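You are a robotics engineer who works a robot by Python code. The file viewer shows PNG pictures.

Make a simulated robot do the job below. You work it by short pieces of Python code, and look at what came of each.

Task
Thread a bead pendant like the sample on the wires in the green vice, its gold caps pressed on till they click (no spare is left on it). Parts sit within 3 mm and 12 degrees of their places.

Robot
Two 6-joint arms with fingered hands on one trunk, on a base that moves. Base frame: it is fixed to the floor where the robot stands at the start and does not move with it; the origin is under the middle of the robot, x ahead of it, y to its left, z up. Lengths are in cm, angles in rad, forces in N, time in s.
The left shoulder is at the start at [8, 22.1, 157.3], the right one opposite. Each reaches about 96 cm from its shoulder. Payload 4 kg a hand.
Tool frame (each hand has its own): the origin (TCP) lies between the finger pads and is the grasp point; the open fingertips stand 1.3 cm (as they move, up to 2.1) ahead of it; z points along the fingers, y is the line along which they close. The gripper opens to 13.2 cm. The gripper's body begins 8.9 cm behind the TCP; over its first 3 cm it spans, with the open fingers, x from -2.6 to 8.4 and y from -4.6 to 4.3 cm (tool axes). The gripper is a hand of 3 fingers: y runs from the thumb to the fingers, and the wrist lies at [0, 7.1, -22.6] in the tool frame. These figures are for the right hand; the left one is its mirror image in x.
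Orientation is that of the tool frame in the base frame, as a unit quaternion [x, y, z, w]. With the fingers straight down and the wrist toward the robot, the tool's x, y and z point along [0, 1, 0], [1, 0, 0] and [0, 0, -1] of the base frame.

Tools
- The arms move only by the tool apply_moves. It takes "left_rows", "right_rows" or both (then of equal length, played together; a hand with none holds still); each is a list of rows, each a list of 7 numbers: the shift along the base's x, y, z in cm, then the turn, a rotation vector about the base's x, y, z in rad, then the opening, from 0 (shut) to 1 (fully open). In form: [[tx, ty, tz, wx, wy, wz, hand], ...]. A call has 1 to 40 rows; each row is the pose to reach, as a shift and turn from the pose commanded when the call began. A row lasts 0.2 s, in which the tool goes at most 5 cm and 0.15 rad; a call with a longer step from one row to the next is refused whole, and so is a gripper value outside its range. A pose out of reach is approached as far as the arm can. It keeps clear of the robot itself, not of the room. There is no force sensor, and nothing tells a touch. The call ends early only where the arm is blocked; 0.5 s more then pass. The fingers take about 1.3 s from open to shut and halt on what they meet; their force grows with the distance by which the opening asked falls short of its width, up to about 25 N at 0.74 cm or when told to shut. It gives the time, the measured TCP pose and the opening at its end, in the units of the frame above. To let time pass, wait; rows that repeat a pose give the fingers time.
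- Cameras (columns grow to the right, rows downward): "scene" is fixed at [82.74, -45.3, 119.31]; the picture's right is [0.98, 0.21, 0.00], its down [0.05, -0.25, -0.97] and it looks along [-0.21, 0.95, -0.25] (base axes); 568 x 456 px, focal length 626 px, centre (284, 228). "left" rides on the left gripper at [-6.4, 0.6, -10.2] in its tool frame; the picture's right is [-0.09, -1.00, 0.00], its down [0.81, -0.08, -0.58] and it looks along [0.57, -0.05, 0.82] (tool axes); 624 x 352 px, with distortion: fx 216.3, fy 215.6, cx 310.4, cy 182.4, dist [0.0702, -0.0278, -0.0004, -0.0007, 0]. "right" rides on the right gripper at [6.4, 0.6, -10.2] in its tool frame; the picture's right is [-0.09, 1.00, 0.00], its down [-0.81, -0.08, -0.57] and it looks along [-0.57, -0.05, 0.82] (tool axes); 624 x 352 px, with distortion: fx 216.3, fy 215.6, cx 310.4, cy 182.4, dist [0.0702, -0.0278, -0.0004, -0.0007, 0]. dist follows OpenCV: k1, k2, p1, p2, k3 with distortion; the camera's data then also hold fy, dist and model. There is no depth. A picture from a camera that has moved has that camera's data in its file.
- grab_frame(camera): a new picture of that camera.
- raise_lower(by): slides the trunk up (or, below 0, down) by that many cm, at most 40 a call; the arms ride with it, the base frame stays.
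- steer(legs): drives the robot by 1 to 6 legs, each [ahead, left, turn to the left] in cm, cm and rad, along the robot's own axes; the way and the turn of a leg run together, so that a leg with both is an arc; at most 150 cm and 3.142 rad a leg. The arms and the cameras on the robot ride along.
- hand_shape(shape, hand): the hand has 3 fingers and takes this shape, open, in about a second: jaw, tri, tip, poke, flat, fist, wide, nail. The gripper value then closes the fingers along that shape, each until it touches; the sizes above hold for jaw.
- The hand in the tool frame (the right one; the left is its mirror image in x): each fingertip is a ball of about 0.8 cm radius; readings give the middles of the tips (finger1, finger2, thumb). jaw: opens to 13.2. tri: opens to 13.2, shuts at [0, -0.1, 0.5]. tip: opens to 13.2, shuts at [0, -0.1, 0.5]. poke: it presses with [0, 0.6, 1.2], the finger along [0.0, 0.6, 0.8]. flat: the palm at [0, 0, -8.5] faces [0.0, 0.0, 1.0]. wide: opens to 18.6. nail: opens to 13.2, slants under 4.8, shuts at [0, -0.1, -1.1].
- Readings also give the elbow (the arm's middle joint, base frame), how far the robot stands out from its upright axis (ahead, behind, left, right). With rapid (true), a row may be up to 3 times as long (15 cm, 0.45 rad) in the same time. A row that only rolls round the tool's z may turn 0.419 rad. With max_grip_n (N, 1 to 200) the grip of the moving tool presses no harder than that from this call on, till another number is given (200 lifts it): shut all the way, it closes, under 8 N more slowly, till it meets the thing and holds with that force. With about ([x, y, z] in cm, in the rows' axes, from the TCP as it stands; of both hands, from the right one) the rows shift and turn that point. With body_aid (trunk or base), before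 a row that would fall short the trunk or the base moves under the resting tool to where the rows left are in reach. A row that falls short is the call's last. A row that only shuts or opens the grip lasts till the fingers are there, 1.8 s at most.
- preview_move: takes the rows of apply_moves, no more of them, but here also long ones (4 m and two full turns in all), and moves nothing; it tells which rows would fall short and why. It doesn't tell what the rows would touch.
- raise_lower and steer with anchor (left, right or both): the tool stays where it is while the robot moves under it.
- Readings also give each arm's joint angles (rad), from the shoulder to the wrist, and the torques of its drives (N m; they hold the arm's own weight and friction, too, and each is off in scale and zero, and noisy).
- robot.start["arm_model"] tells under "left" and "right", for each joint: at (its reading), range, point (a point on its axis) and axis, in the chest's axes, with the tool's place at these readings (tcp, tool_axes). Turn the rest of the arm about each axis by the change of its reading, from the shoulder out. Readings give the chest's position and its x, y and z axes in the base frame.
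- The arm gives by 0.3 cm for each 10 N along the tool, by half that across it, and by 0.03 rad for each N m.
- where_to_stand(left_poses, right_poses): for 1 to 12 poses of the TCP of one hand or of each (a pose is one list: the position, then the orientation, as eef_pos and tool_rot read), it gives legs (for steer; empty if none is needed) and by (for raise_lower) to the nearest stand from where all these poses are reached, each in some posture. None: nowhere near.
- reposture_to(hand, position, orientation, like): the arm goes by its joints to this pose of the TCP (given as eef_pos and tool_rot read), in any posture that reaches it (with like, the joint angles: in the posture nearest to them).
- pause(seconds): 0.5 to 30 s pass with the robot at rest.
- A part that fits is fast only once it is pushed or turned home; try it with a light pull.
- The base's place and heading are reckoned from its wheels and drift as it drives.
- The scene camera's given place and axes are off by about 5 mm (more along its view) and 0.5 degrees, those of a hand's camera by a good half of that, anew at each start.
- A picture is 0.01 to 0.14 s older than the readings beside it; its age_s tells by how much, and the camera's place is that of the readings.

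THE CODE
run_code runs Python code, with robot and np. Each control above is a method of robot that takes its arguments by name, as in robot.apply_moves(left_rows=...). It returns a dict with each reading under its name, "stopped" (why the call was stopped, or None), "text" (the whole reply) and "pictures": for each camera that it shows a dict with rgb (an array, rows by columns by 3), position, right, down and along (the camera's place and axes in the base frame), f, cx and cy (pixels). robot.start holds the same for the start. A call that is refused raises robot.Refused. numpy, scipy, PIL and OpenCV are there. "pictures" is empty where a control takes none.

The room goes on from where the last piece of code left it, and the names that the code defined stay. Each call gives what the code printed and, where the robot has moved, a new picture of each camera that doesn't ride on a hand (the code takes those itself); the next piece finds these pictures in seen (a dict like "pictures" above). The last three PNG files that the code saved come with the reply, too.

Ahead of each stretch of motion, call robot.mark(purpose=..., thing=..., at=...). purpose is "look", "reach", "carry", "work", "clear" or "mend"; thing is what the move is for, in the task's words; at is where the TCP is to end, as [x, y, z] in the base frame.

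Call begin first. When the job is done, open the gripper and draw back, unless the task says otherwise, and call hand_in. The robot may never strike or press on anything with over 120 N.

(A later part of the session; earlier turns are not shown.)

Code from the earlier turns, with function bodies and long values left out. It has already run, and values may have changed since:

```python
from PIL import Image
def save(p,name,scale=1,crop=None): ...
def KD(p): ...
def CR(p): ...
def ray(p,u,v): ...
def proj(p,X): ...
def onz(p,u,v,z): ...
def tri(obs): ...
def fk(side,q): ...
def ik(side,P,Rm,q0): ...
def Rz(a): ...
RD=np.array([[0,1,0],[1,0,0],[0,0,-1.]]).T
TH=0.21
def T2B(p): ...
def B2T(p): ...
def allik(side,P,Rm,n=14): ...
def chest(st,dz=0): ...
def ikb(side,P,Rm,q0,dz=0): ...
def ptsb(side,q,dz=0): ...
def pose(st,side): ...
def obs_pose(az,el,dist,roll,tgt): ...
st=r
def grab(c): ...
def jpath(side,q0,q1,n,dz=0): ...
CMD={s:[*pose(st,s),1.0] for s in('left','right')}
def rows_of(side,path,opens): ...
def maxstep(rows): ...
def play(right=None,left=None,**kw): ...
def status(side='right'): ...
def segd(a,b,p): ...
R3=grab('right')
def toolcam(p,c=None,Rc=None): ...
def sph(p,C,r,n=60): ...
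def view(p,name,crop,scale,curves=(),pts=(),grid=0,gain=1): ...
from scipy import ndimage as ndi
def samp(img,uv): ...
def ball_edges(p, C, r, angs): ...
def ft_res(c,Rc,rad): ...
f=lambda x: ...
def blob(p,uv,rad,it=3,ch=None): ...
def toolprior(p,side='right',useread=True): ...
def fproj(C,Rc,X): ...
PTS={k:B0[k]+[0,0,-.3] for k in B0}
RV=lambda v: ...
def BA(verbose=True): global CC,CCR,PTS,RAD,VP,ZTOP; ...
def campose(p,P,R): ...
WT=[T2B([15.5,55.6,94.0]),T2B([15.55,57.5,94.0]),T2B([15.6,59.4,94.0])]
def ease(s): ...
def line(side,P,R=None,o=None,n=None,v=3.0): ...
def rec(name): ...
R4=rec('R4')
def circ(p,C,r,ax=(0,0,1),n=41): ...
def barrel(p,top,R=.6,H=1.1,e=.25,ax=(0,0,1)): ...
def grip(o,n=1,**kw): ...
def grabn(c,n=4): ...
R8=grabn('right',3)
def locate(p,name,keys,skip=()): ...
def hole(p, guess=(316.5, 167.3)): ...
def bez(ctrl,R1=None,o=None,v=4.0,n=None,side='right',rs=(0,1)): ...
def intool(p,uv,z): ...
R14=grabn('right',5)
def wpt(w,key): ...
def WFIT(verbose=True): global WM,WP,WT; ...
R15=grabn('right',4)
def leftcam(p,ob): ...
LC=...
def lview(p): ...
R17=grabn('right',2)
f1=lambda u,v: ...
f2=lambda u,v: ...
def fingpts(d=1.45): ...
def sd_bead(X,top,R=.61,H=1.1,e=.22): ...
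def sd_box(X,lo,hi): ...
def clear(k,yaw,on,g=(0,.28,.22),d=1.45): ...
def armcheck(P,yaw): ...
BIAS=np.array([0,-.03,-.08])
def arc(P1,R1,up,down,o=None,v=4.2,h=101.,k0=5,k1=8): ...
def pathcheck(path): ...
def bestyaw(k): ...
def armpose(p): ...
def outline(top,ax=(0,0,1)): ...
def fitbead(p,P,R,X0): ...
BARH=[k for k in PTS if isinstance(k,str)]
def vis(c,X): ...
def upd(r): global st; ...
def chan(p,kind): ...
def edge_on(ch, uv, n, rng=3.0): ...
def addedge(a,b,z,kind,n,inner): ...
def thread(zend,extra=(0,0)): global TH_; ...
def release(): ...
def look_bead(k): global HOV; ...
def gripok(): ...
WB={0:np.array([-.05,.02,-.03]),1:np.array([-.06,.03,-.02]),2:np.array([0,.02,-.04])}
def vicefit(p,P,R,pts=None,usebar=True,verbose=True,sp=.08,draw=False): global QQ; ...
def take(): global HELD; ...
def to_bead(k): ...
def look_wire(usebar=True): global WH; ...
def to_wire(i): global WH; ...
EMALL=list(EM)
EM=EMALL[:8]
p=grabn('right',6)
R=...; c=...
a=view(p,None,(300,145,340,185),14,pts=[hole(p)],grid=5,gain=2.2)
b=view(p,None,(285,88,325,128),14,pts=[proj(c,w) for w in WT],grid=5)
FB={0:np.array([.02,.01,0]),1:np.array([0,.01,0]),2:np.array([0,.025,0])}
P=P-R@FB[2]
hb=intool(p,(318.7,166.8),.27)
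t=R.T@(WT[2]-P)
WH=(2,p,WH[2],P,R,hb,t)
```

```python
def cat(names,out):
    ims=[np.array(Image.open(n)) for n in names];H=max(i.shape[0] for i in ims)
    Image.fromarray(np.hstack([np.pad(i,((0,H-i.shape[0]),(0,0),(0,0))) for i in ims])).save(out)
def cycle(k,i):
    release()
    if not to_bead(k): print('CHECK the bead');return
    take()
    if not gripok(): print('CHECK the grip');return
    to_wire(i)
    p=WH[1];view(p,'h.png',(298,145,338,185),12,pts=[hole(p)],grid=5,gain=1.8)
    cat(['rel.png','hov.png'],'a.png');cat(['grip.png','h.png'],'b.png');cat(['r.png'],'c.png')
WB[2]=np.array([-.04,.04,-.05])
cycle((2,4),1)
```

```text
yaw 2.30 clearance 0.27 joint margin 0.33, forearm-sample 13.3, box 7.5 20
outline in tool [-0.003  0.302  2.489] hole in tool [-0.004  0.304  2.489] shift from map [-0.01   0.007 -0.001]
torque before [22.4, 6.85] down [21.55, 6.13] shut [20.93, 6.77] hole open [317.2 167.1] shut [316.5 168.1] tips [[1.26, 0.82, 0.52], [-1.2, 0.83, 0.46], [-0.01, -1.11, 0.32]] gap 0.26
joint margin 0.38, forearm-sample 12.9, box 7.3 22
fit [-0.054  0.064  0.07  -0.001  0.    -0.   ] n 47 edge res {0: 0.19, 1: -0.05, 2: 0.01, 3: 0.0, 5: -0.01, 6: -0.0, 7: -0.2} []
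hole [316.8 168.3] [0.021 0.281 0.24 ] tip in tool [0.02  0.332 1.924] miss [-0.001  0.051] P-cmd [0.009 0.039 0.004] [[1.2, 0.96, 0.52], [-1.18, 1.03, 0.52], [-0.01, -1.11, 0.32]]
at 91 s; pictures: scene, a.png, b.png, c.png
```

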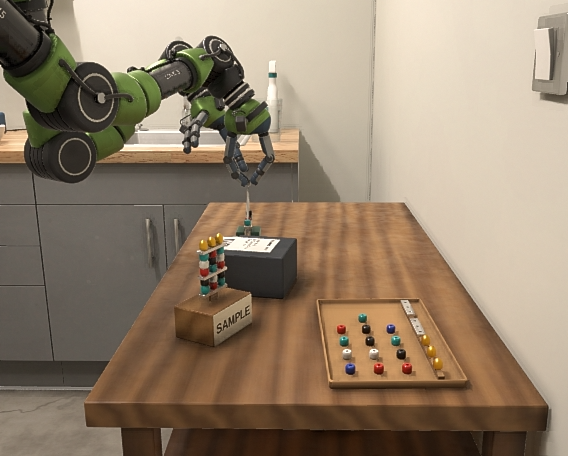

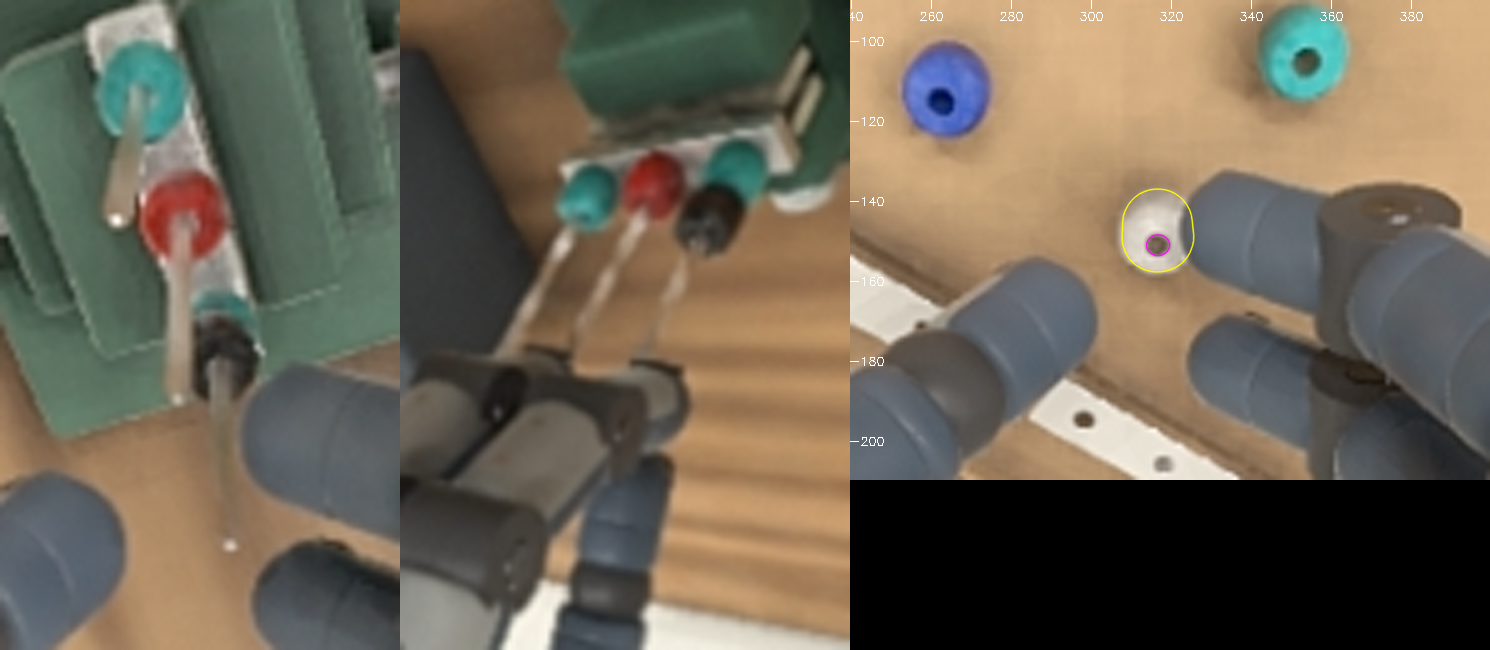

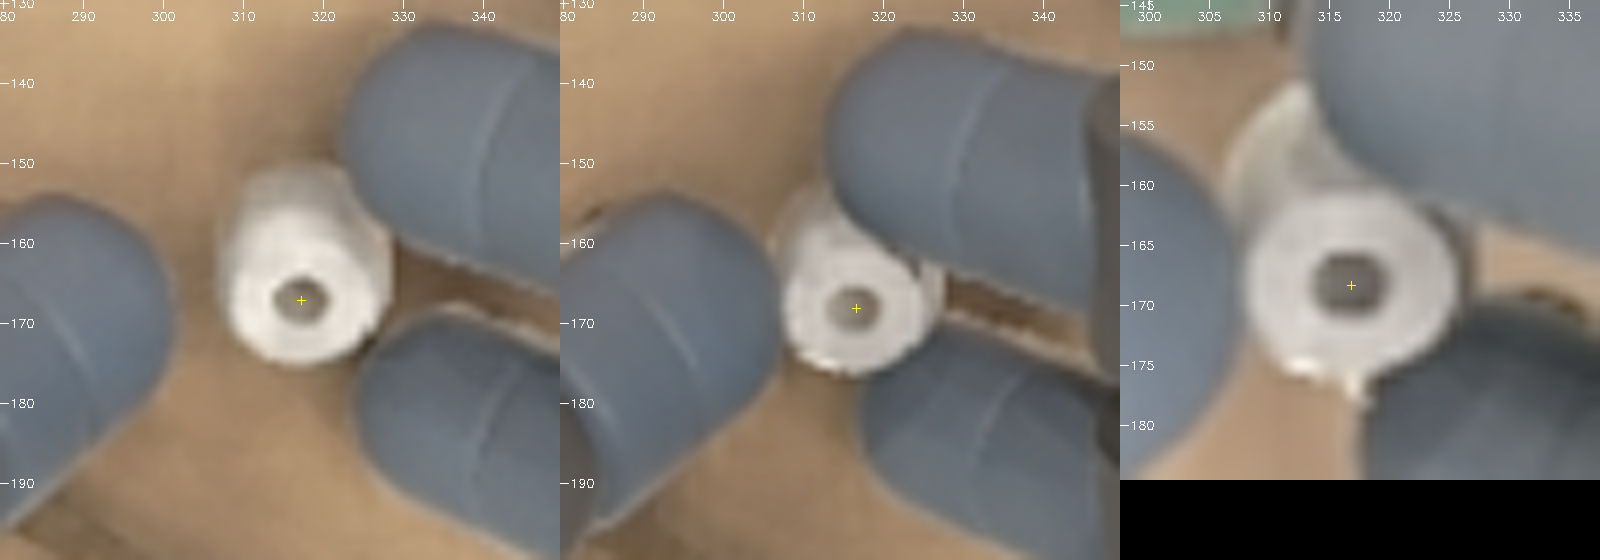

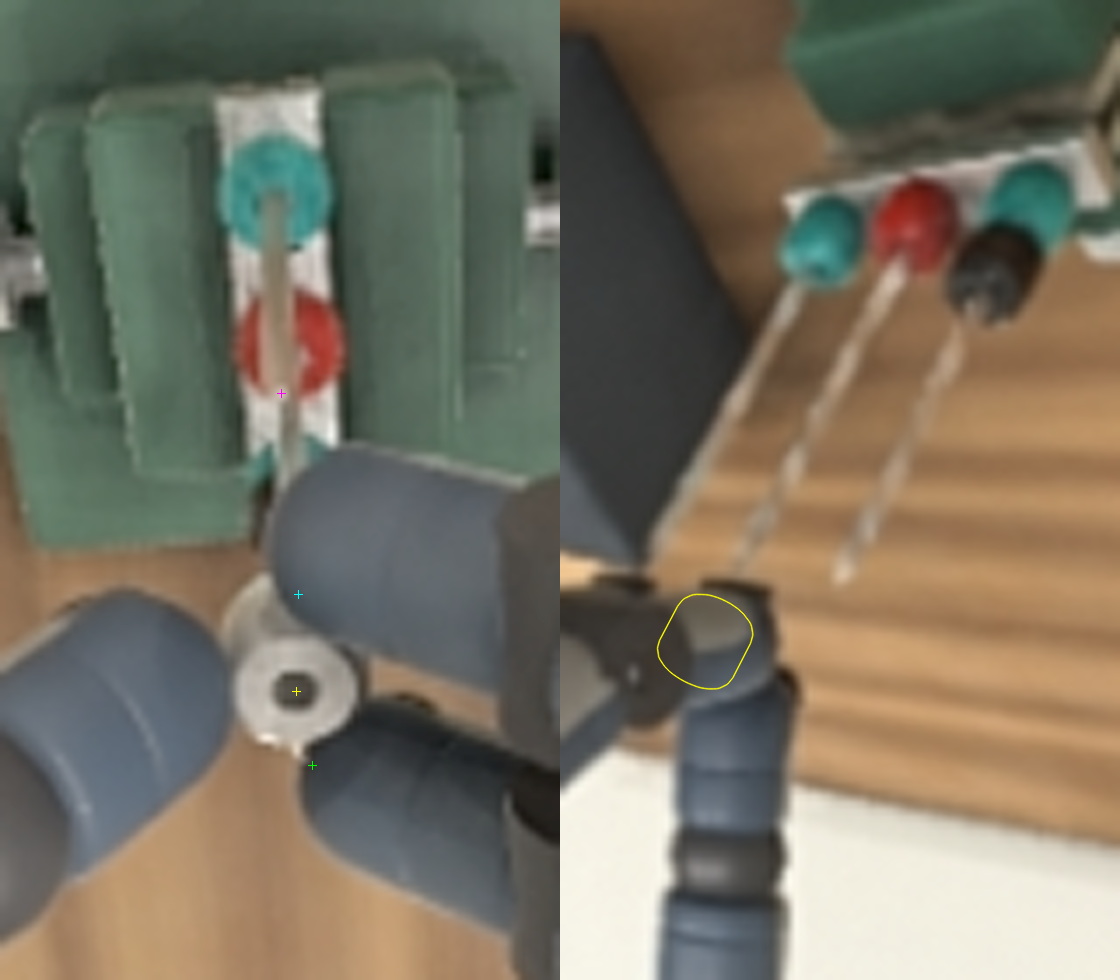

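```python
thread(.33)
```

```text
after: tip in tool [-0.063  0.266  0.276] hole was [316.8 168.3] now [316.8 168.6] torque [22.64, 7.48] [23.25, 7.0] [[1.2, 0.96, 0.52], [-1.18, 1.03, 0.52], [-0.01, -1.11, 0.32]]
at 93 s; pictures: scene, r.png
```

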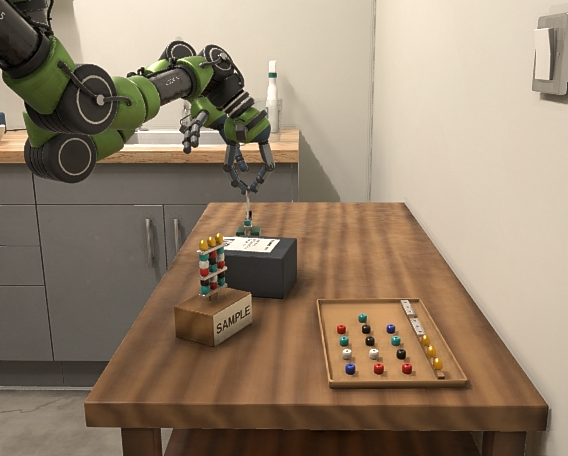

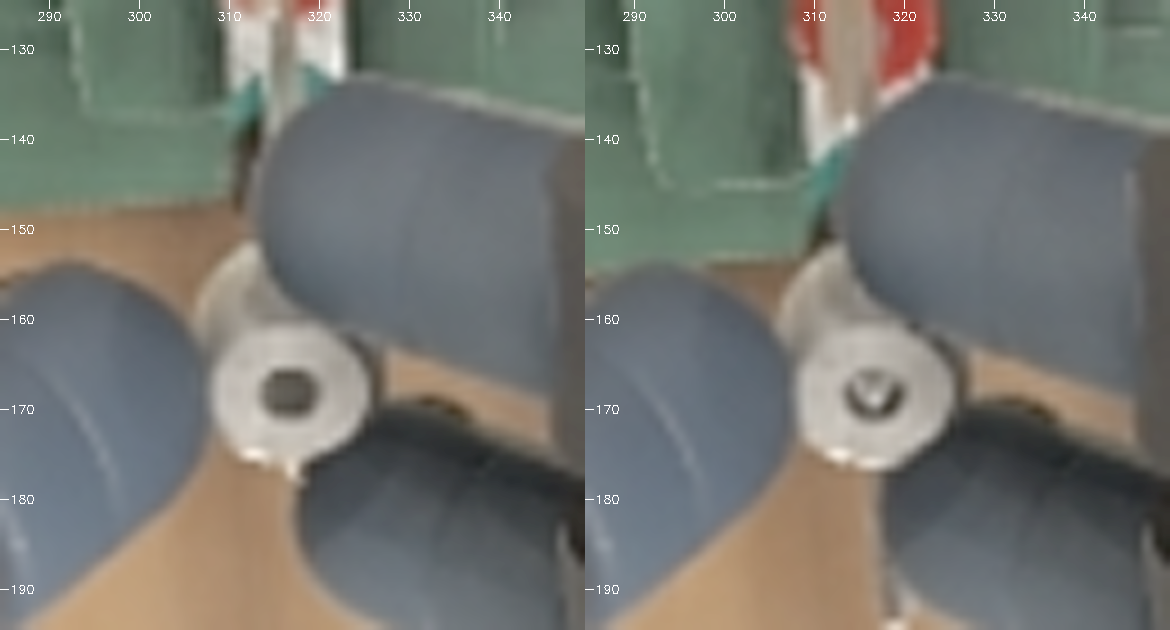

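```python
WB[1]=np.array([-.02,.035,0])
cycle((1,3),0)
```

```text
yaw 2.25 clearance 0.27 joint margin 0.33, forearm-sample 10.8, box 6.9 20
outline in tool [0.092 0.214 2.521] hole in tool [0.04  0.231 2.521] shift from map [-0.042 -0.101  0.   ]
torque before [19.37, 7.28] down [19.2, 6.79] shut [18.31, 6.21] hole open [317.  168.6] shut [316.6 169. ] tips [[1.2, 0.88, 0.61], [-1.13, 0.97, 0.64], [0.05, -1.09, 0.46]] gap 0.0
joint margin 0.38, forearm-sample 10.0, box 6.8 22
fit [-0.034  0.024  0.068 -0.     0.    -0.001] n 40 edge res {0: 0.15, 1: -0.25, 2: 0.1, 3: 0.2, 6: -0.04, 7: -0.21} []
hole [316.5 169.2] [-0.038  0.259  0.24 ] tip in tool [0.047 0.326 1.918] miss [0.085 0.067] P-cmd [-0.019  0.044  0.018] [[1.24, 0.81, 0.51], [-1.18, 0.98, 0.48], [-0.04, -1.13, 0.4]]
at 105 s; pictures: scene, a.png, b.png, c.png
```

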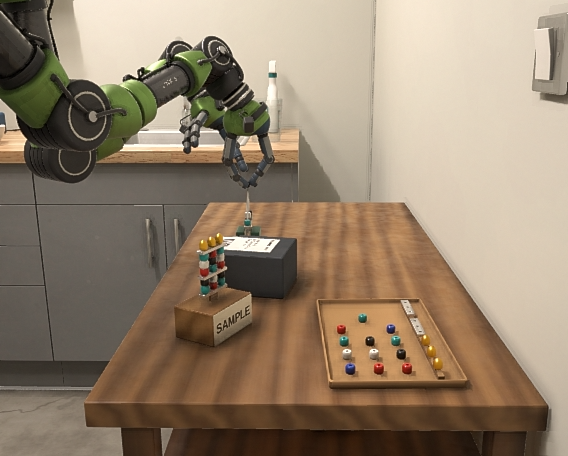

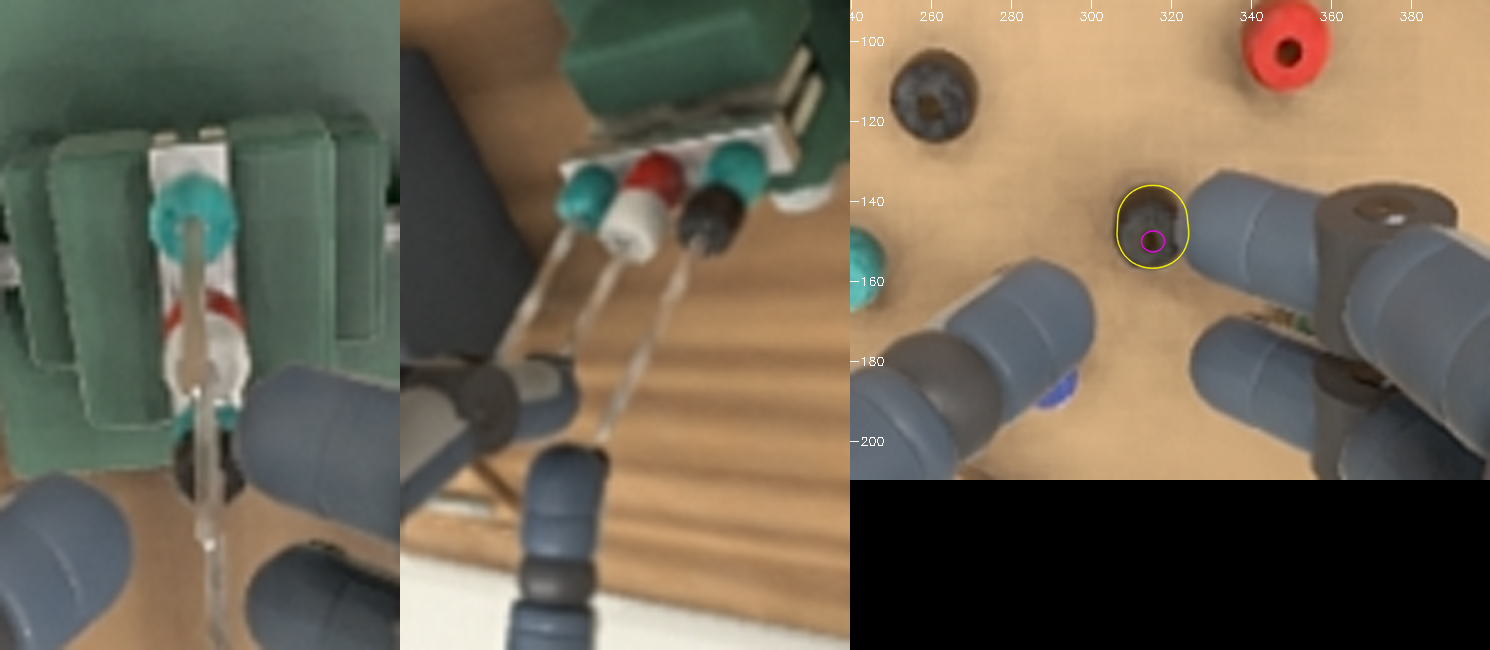

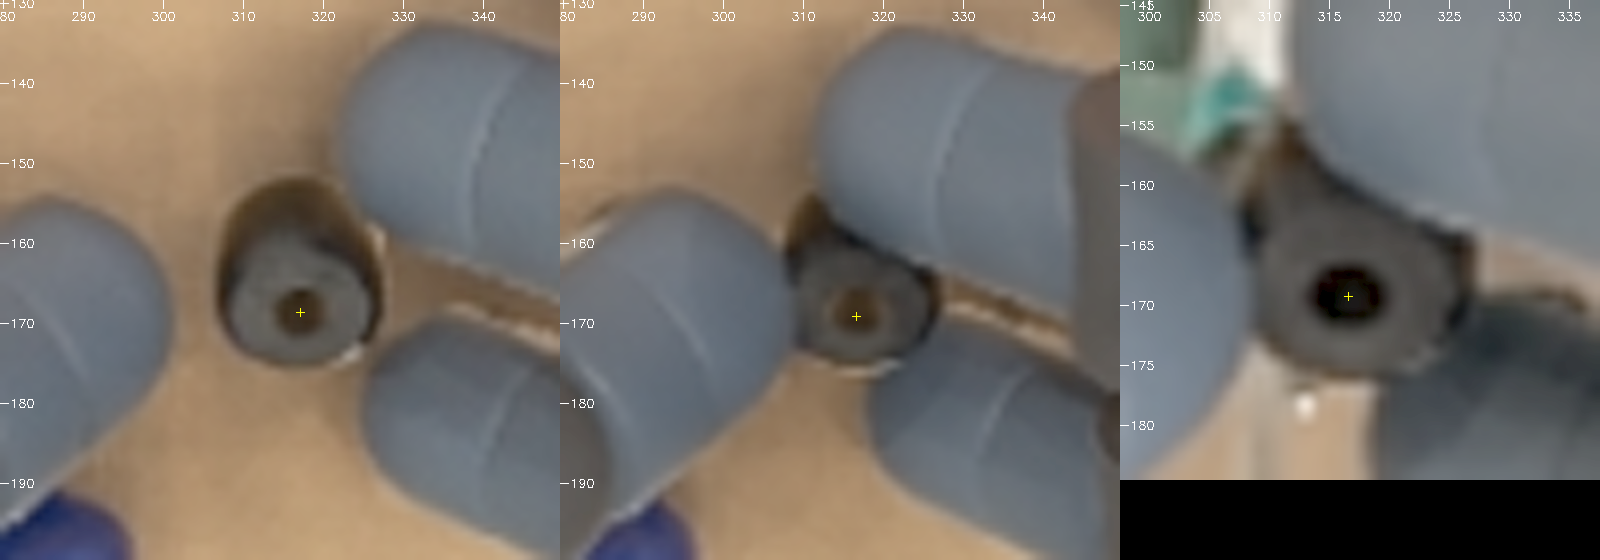

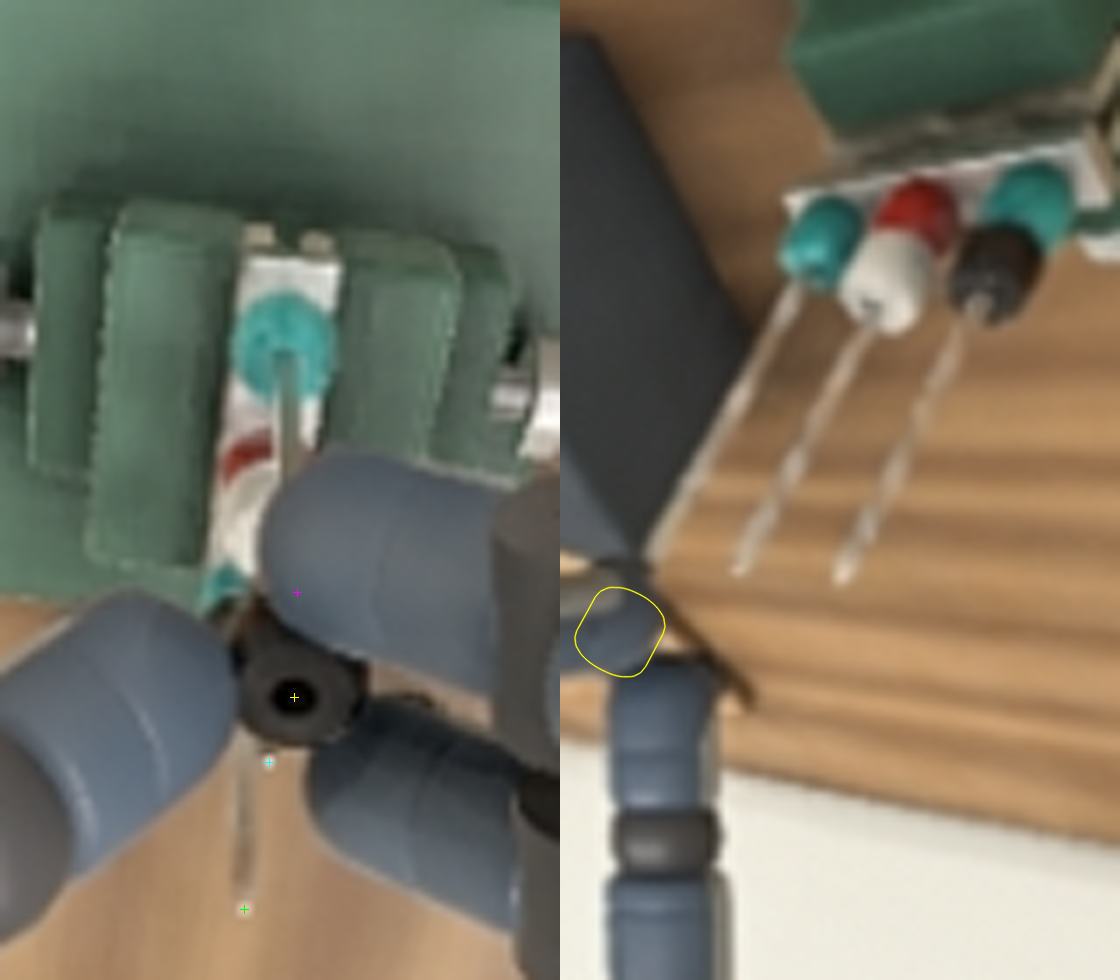

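```python
thread(.15)
```

```text
after: tip in tool [-0.074  0.23   0.11 ] hole was [316.5 169.2] now [312.5 171.3] torque [21.34, 7.58] [21.1, 7.7] [[1.24, 0.81, 0.51], [-1.18, 0.98, 0.48], [-0.04, -1.13, 0.4]]
at 107 s; pictures: scene, r.png
```

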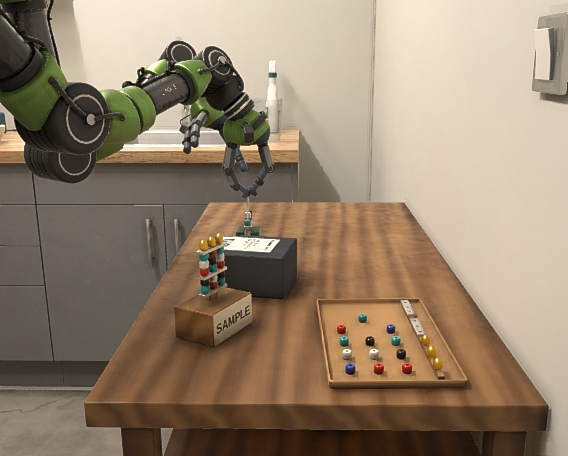

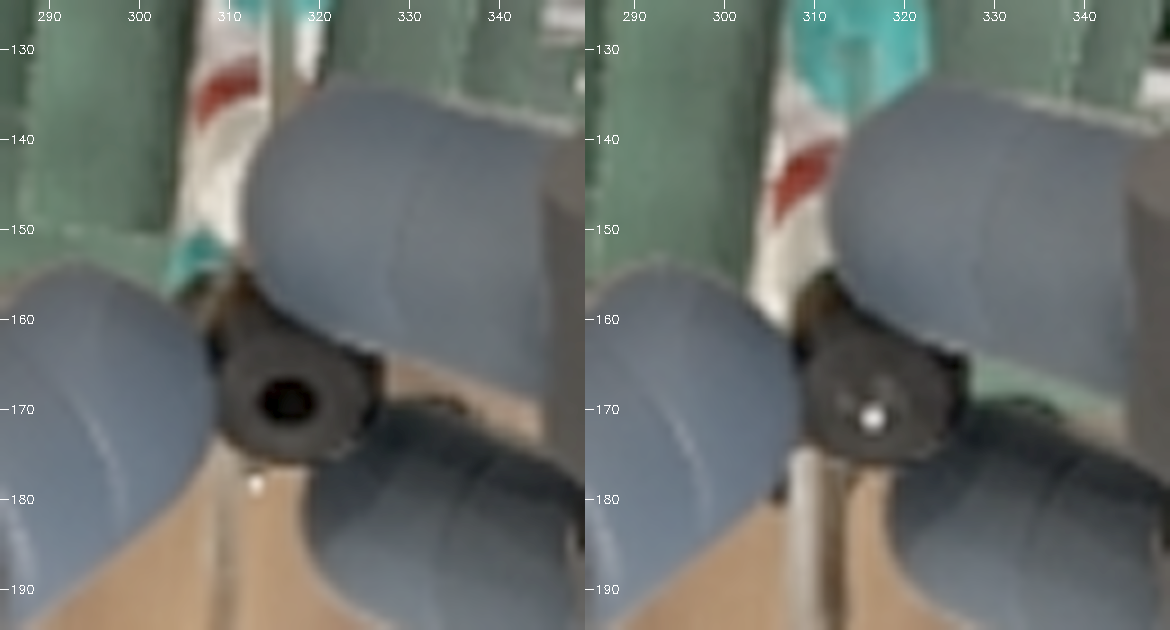

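```python
release()
def to_bar(b):
    C=PTS[b+'b'];d=PTS[b+'c']-PTS[b+'a'];yaw=np.arctan2(-d[0],d[1])+np.pi;Rt=Rz(yaw)@RD
    P1=C-Rt@np.array([0,0,2.2])-BIAS
    robot.mark(purpose='reach',thing='spacer bar',at=list(map(float,P1-[0,0,1.9])))
    pa=arc(P1,Rt,2.0,1.5,o=.13,k0=4,k1=12);print('yaw',yaw-TH,pathcheck(pa[0]),len(pa[0]))
    play(right=pa);status()
to_bar('B2')
pb=grabn('right',3);P,R=armpose(pb);c=campose(pb,P,R)
view(pb,'r.png',(220,20,420,230),5,pts=[proj(c,PTS[k]) for k in BARH],grid=10,gain=1.2)
```

```text
yaw 3.1464993057114956 joint margin 0.26, forearm-sample 13.7, box 8.2 19
right t 112.0 T [41.945 24.576 83.92 ] err [0.021 0.004 0.021] rot [-0.005 -0.003 -0.007] gap 1.64 [[1.26, 1.73, 0.53], [-1.12, 1.66, 0.49], [0.07, -1.76, 0.47]] q [-0.358, 0.684, 0.0, 0.819, -0.304, -0.855, -2.665] chest [11.3, 33.09, 139.4]
at 112 s; pictures: scene, rel.png, r.png
```

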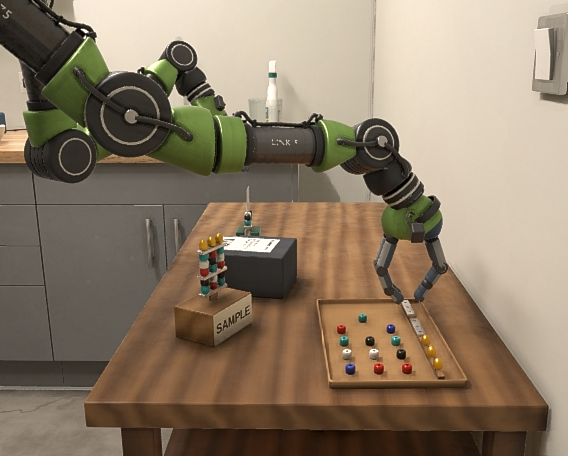

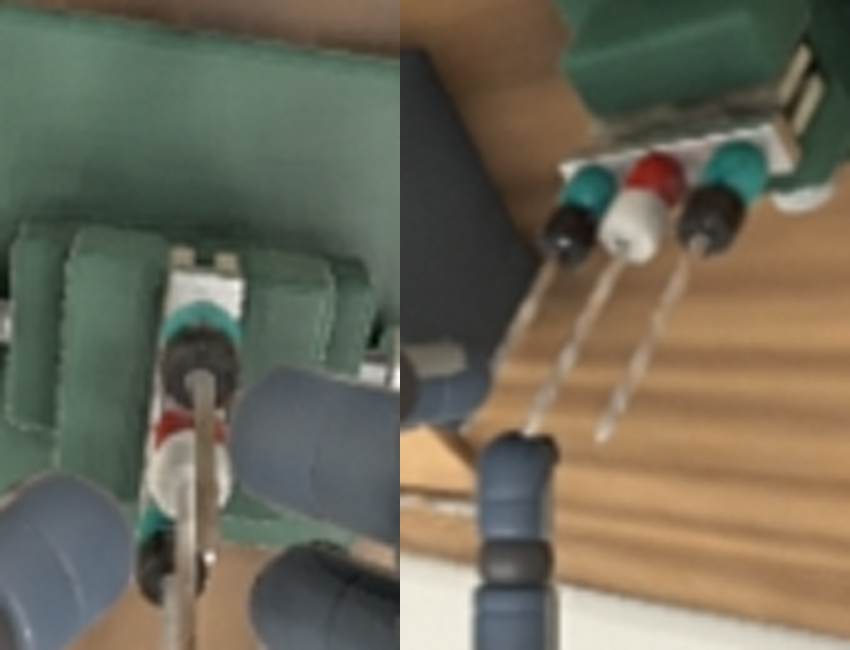

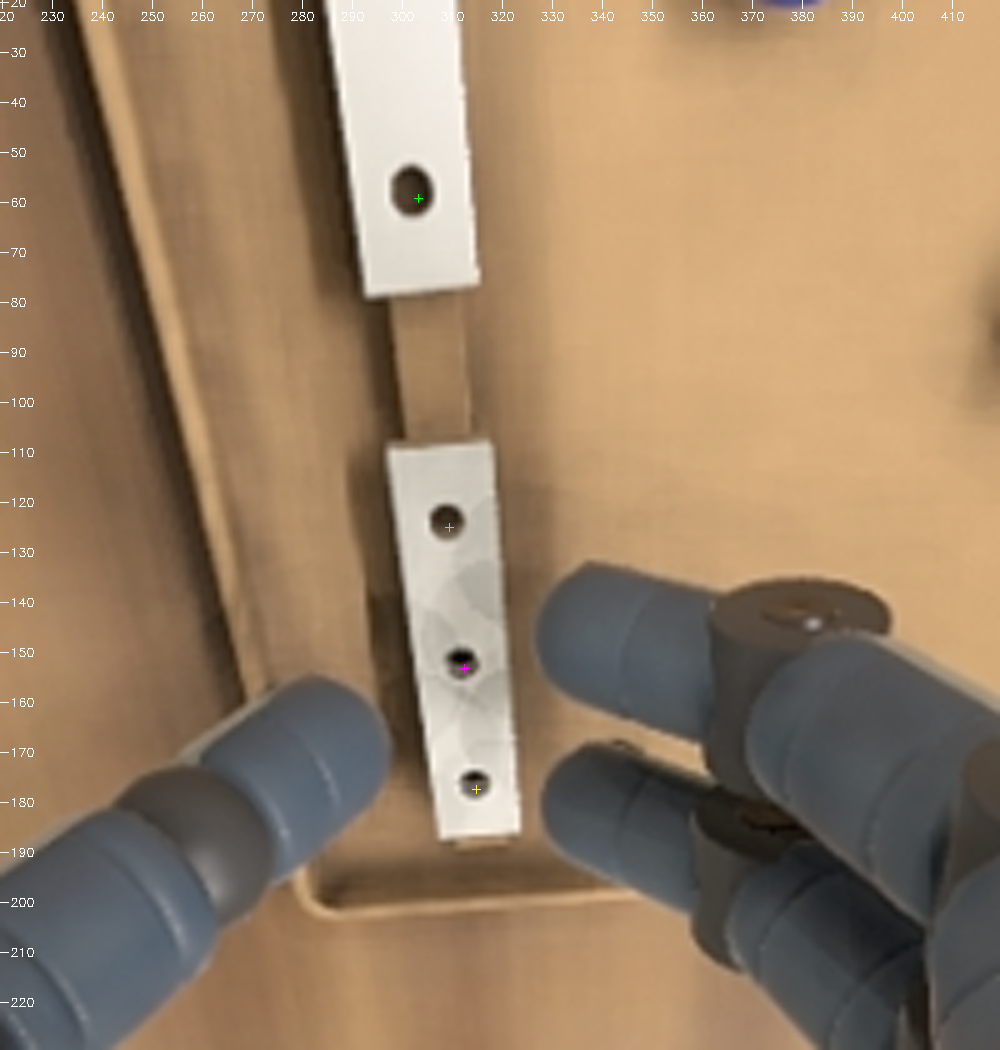

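```python
def holefit(p,c,X,r=.205,rng=3,ax=(0,0,1)):
    E=circ(c,X,r,ax,33)[:-1];u0=proj(c,X);N=(E-u0)/np.linalg.norm(E-u0,axis=1)[:,None]
    g=ndi.gaussian_filter(p['rgb'].astype(float).mean(2),.5);t=np.arange(-rng,rng+.01,.1);S=np.stack(np.meshgrid(t,t),-1).reshape(-1,1,2)
    o=samp(g,E+S+N*.9);i=samp(g,E+S-N*.9);d=o-i
    return u0+S[np.argmax((np.sign(d)*np.sqrt(np.abs(d))).mean(1)),0]
ob={k:holefit(pb,c,PTS[k]) for k in ('B2a','B2b','B2c','B1c')};print(ob)
for k in ob: print(k,R.T@(onz(c,*ob[k],81.68)-P))
c4=campose(R4,*VP['R4']);c3=campose(R3,*VP['R3']);c8=campose(R8,*VP['R8'])
for a,b,b4 in (((296.8,108.6),(230,93.3),(180.3,143)),((318,107.6),(239.5,89.5),(195.8,136.7)),((307.3,187.6),(256.7,138.3),None),((323.6,186),(265,135),None)):
    X,e=tri([(c,*a),(c3,*b)]+([(c4,*b4)] if b4 else []));print('corner',B2T(X),e,R.T@(X-P))
for k in ('B2a','B2b'):
    X,e=tri([(c,*ob[k])]+[(q,*holefit(q,q,PTS[k])) for q in (c3,c4,c8)]);print(k,B2T(X),e)
print('rim',[R.T@(onz(c,u,v,81.2)-P) for u,v in ((263,115),(271.5,155),(283,198))])
X,e=tri([(c,281,201),(c3,249,153.3)]);print('rim corner',B2T(X),e)
view(grabn('scene',6),'s.png',(385,285,470,345),14,gain=1.2)
```

```text
{'B2a': array([308.832, 123.781]), 'B2b': array([311.977, 152.297]), 'B2c': array([314.605, 176.314]), 'B1c': array([301.967,  57.739])}
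B2a [ 1.977 -0.008  2.165]
B2b [0.086 0.01  2.157]
B2c [-1.784  0.026  2.15 ]
B1c [ 5.335 -0.02   2.178]
corner [42.569 21.717 81.517] [0.053, 0.017, 0.062] [ 2.812 -0.619  2.332]
corner [41.353 21.741 81.558] [0.038, 0.008, 0.03] [2.785 0.597 2.29 ]
corner [42.545 27.39  81.491] [0.012, 0.012] [-2.861 -0.606  2.335]
corner [41.358 27.378 81.473] [0.029, 0.029] [-2.852  0.58   2.352]
B2a [41.967 22.646 81.576] [0.054, 0.016, 0.031, 0.016]
B2b [41.946 24.545 81.583] [0.048, 0.007, 0.027, 0.019]
rim [array([ 2.577, -2.72 ,  2.65 ]), array([-0.121, -2.753,  2.639]), array([-3.896, -2.603,  2.624])]
rim corner [44.894 29.119 80.733] [0.031, 0.031]
at 112 s; pictures: s.png
```

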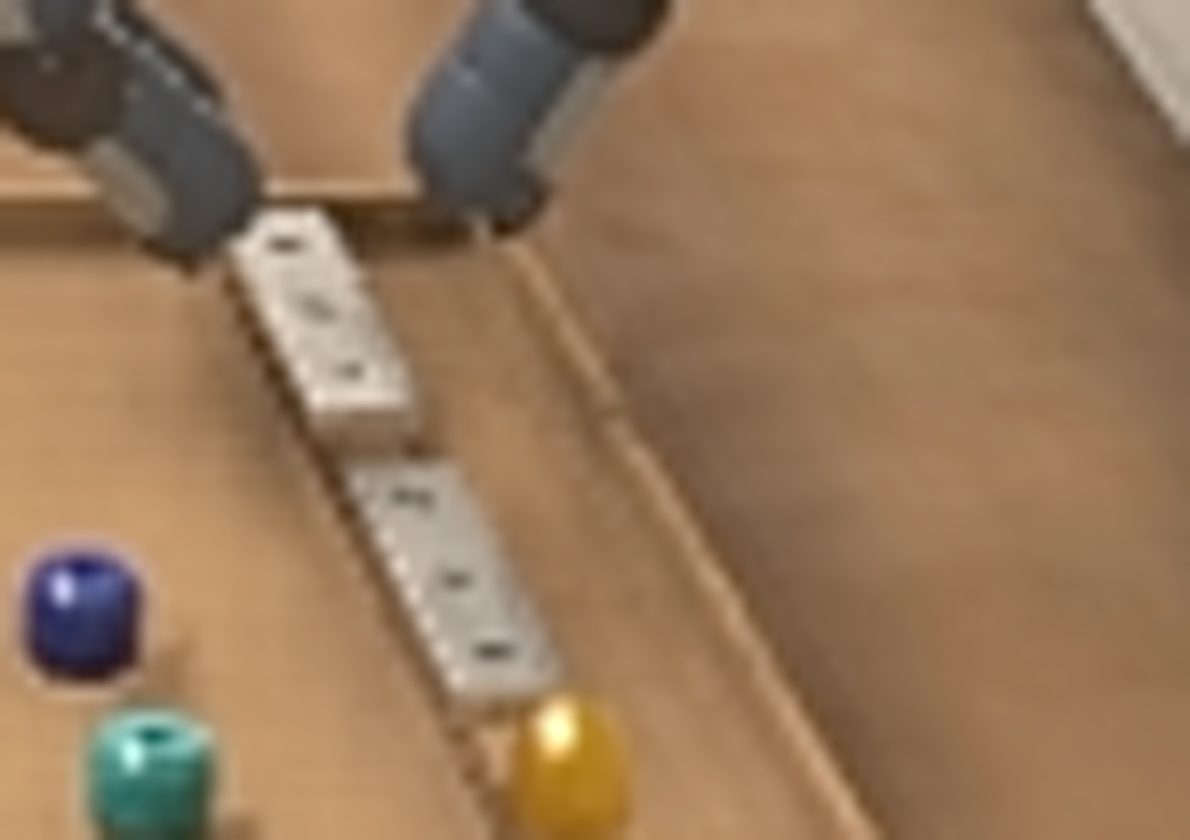

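```python
def barpose(p,guess,z=None):
    # three holes of a bar, in the tool frame; their pitch gives the depth
    tc=toolcam(p,CC,CCR);G=[np.array(guess)+[1.896*j,0,0] for j in(1,0,-1)]
    uv=[holefit(p,tc,g,rng=4) for g in G]
    X=np.array([onz(tc,*u,guess[2]) for u in uv]);s=3.792/np.linalg.norm(X[0]-X[2]);zz=CC[2]+(guess[2]-CC[2])*s
    return uv,X,zz
def take_bar(X,P,R):
    P0,Rc,o=CMD['right'];dP=R@(X-[0,-.05,.30])
    path=[(P0+dP*[1,1,0]*min(1,s*2.2)+dP*[0,0,1]*s,Rc) for s in (.2,.55,.87,1)]
    play(right=(path,[o]*4));t1=st['right_joint torques'];pa=grabn('right',2);print(st['right_fingertips'],t1,barpose(pa,(0,-.05,.33)))
    return pa
pa=take_bar(np.array([.04,.005,2.26]),P,R)
view(pa,'r.png',(260,100,380,220),8,grid=10,gain=1.2)
view(grabn('scene',4),'s.png',(385,285,470,345),14,gain=1.2)
```

```text
[[1.26, 1.73, 0.53], [-1.12, 1.66, 0.49], [-0.02, -1.74, 0.37]] [-1.0, 22.94, 0.48, 6.89, -0.35, 0.57, 0.01] ([array([307.821, 137.634]), array([311.511, 168.144]), array([314.166, 193.782])], array([[ 1.902, -0.049,  0.33 ],
       [ 0.005, -0.026,  0.33 ],
       [-1.898, -0.031,  0.33 ]]), np.float64(0.3092846134903411))
at 113 s; pictures: scene, r.png, s.png
```

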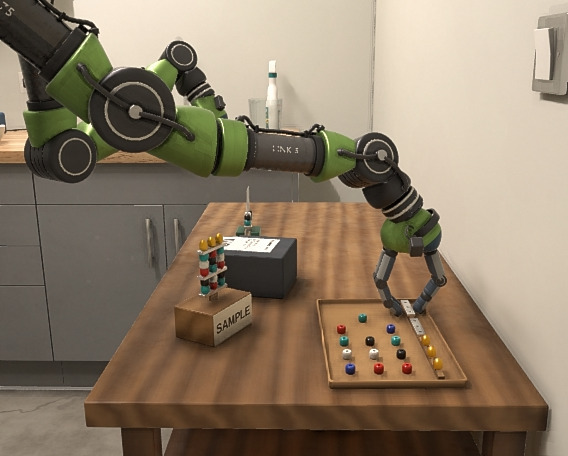

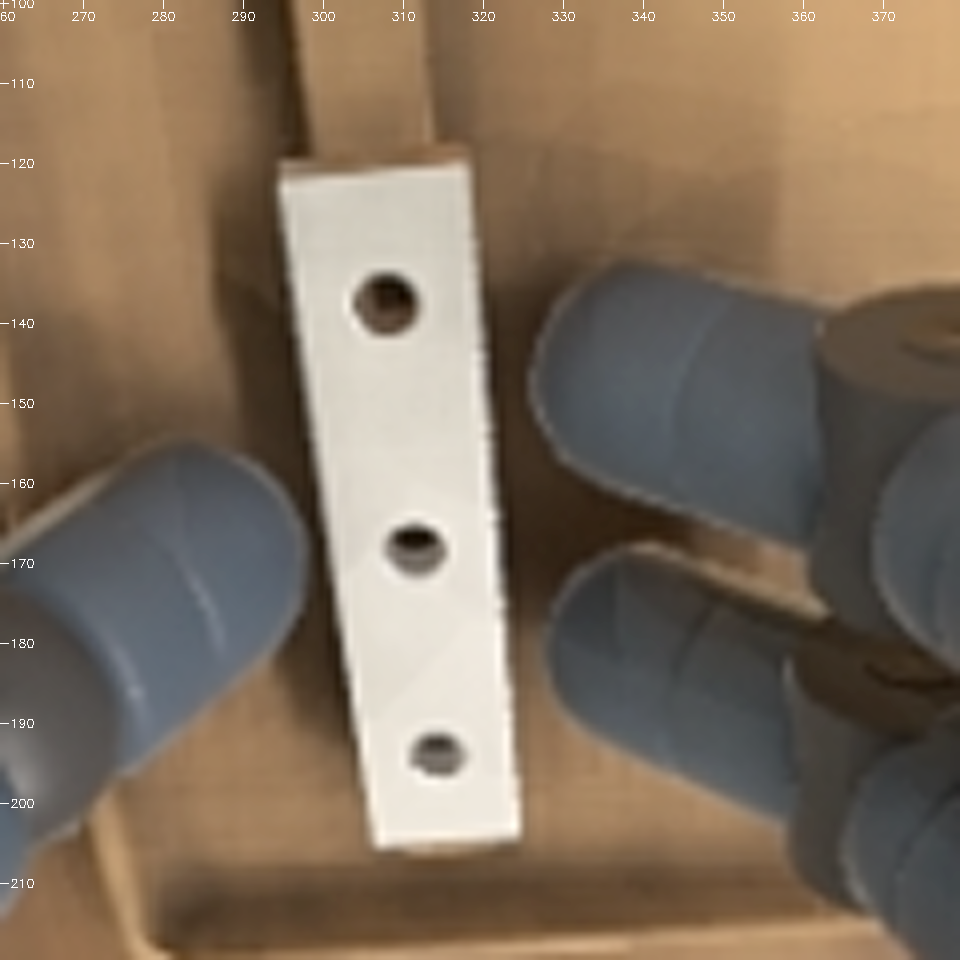

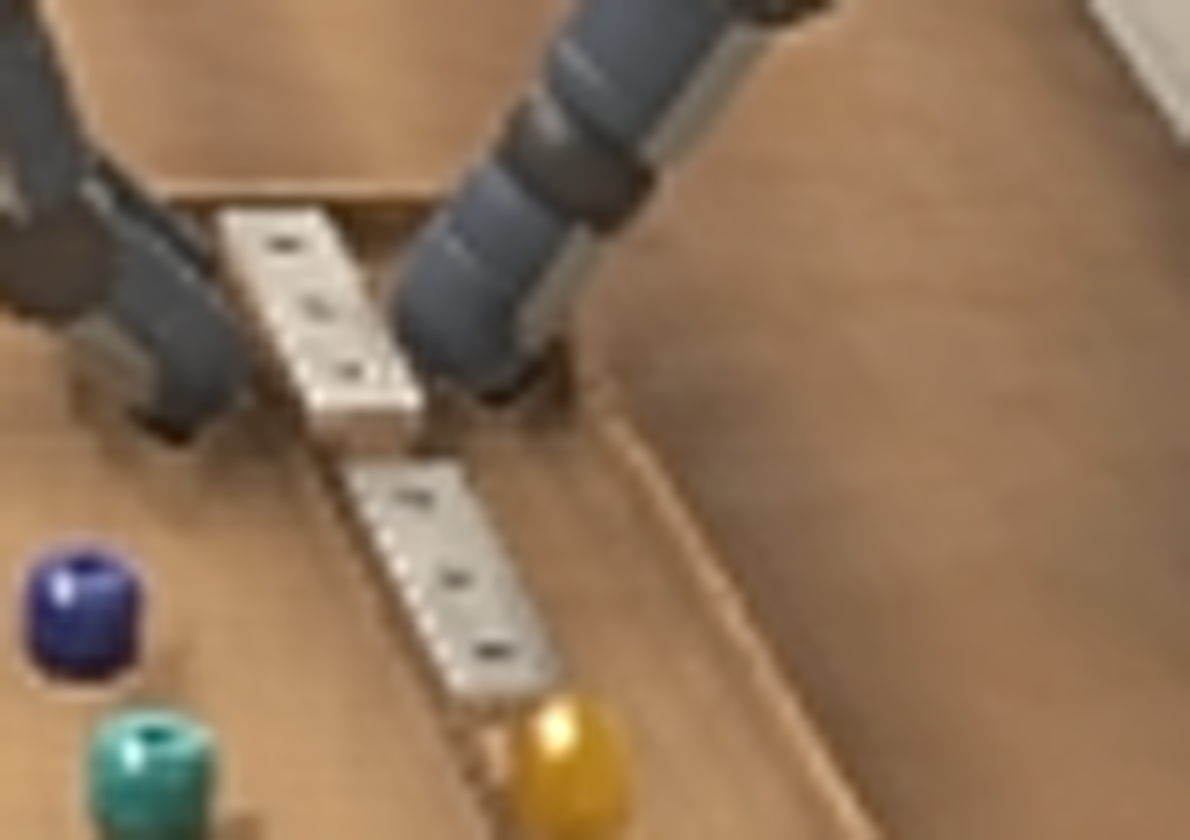

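```python
grip(0,max_grip_n=3);pc=grabn('right',2);print(st['right_fingertips'],st['right_joint torques'],barpose(pc,(0,-.05,.33)))
view(pc,'r.png',(260,100,380,220),7,grid=10,gain=1.2)
view(grabn('scene',4),'s.png',(385,285,450,335),14,gain=1.2)
q,e,m=ikb('right',WT[1]-[0,0,4.6],Rz(WM[3]+np.pi)@RD,[-1,.8,0,1,-.6,-1.5,-2.1]);pr_=ptsb('right',q);print(e,m,[B2T(x).round(1) for x in pr_[3:]])
Pl,Rl=pose(st,'left');LF=[Pl+Rl@np.array(x) for x in([1.2,7.4,.5],[1.2,7.2,-4],[1.2,3,-9],[0,0,-11],[0,7.1,-22.6])]
Pr=WT[1]-[0,0,4.6];Rr=Rz(WM[3]+np.pi)@RD;RS=[Pr+Rr@np.array(x) for x in([0,4,-3.5],[0,0,-11],[0,7.1,-22.6])]+[pr_[4]]
print([[round(float(segd(RS[j],RS[j+1],x)),1) for j in range(3)] for x in LF])
```

```text
[[1.27, 1.26, 0.53], [-1.18, 1.17, 0.57], [0.03, -1.33, 0.39]] [-1.03, 22.8, 0.33, 6.7, -0.35, 0.47, 0.0] ([array([309.321, 137.234]), array([312.011, 168.044]), array([314.066, 193.682])], array([[ 1.917,  0.032,  0.33 ],
       [ 0.009,  0.003,  0.33 ],
       [-1.889, -0.037,  0.33 ]]), np.float64(0.2890920176679188))
1.4221698506298881e-09 0.6988852429272776 [array([ -8.5,  27.6, 113.9]), array([ -3. ,  37.2, 110.7]), array([  8.4,  57.4, 112. ]), array([ 12.9,  57.3, 106.6])]
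[[10.3, 7.8, 9.9], [13.2, 8.1, 8.7], [15.9, 11.3, 11.6], [18.1, 14.7, 15.1], [29.7, 20.5, 20.5]]
at 114 s; pictures: scene, r.png, s.png
```

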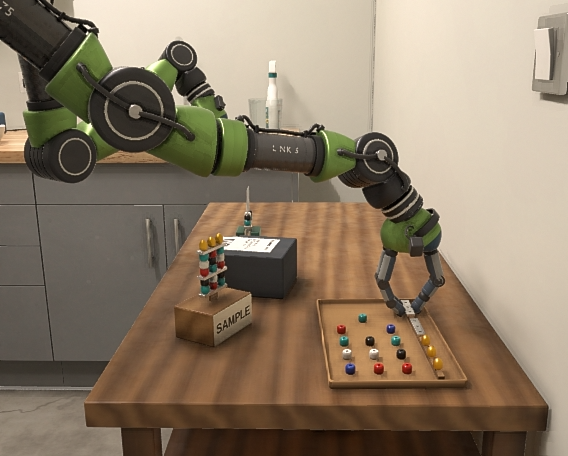

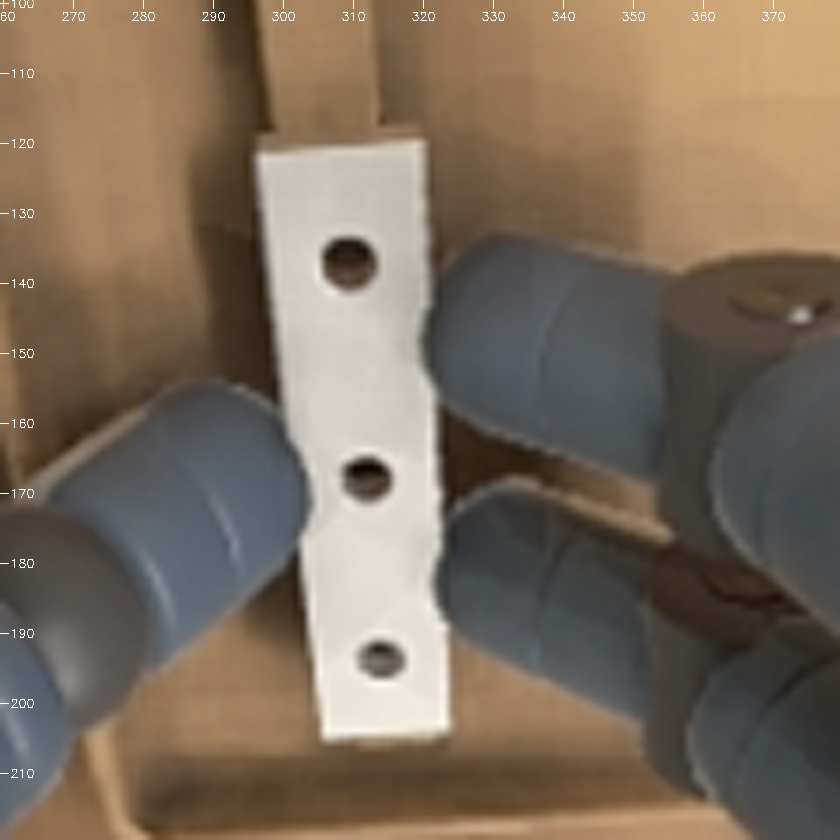

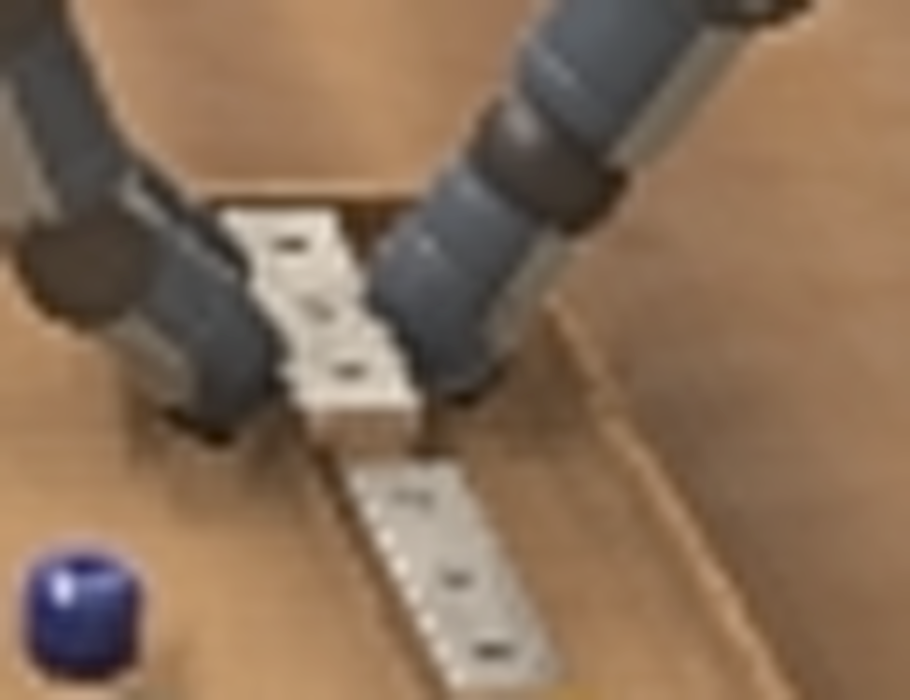

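```python
def bar_to_wires():
    robot.mark(purpose='carry',thing='spacer bar',at=list(map(float,WT[1]+[0,0,1])))
    P0,Rc,_=CMD['right'];play(right=([(P0+[0,0,z],Rc) for z in(.5,1.3,1.8)],[0]*3))
    p=grabn('right',2);uv,X,zz=barpose(p,(0,0,.3));print(X,zz,st['right_fingertips']);view(p,'lift.png',(270,110,360,215),6,pts=uv,grid=10)
    if abs(zz-.3)>.15 or np.abs(X[:,1]).max()>.2: print('CHECK');return False
    a=np.arctan2(X[0,1]-X[2,1],X[0,0]-X[2,0]);Rt=Rz(WM[3]+np.pi+a)@RD
    P1=WT[1]-Rt@np.array([X[:,0].mean(),X[:,1].mean(),1.25])-WB[1]
    pa=arc(P1,Rt,.5,1.5,v=3.8,h=102,k0=13,k1=5);print(pathcheck(pa[0]),len(pa[0]));play(right=pa);return True
def look_bar():
    global BH
    p=grabn('right',4);l=grabn('left',2);P,R=vicefit(p,*toolprior(p));uv,X,zz=barpose(p,(0,0,.3));T=np.array([R.T@(w-P) for w in WT]);c=campose(p,P,R)
    print('holes',X,zz,'\ntips',T,'\nP-cmd',P-CMD['right'][0]);BH=(p,P,R,X,zz,T)
    box=[P+R@(X[1]+[sx*2.83,sy*.6,dz]) for dz in(0,.3) for sx,sy in((1,1),(1,-1),(-1,-1),(-1,1),(1,1))]
    a=view(p,None,(275,80,355,215),7,pts=list(uv)+[proj(c,w) for w in WT]);b=view(lview(l),None,(295,70,385,205),7,[proj(LC,box[:5]),proj(LC,box[5:])])
    Image.fromarray(np.hstack([a,b])).save('r.png')
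if bar_to_wires(): look_bar()
```

```text
[[ 1.932  0.104  0.3  ]
 [ 0.015  0.059  0.3  ]
 [-1.936 -0.003  0.3  ]] 0.08683247916092895 [[1.27, 1.26, 0.53], [-1.15, 1.29, 0.5], [0.03, -1.33, 0.39]]
CHECK
at 115 s; pictures: scene, lift.png
```

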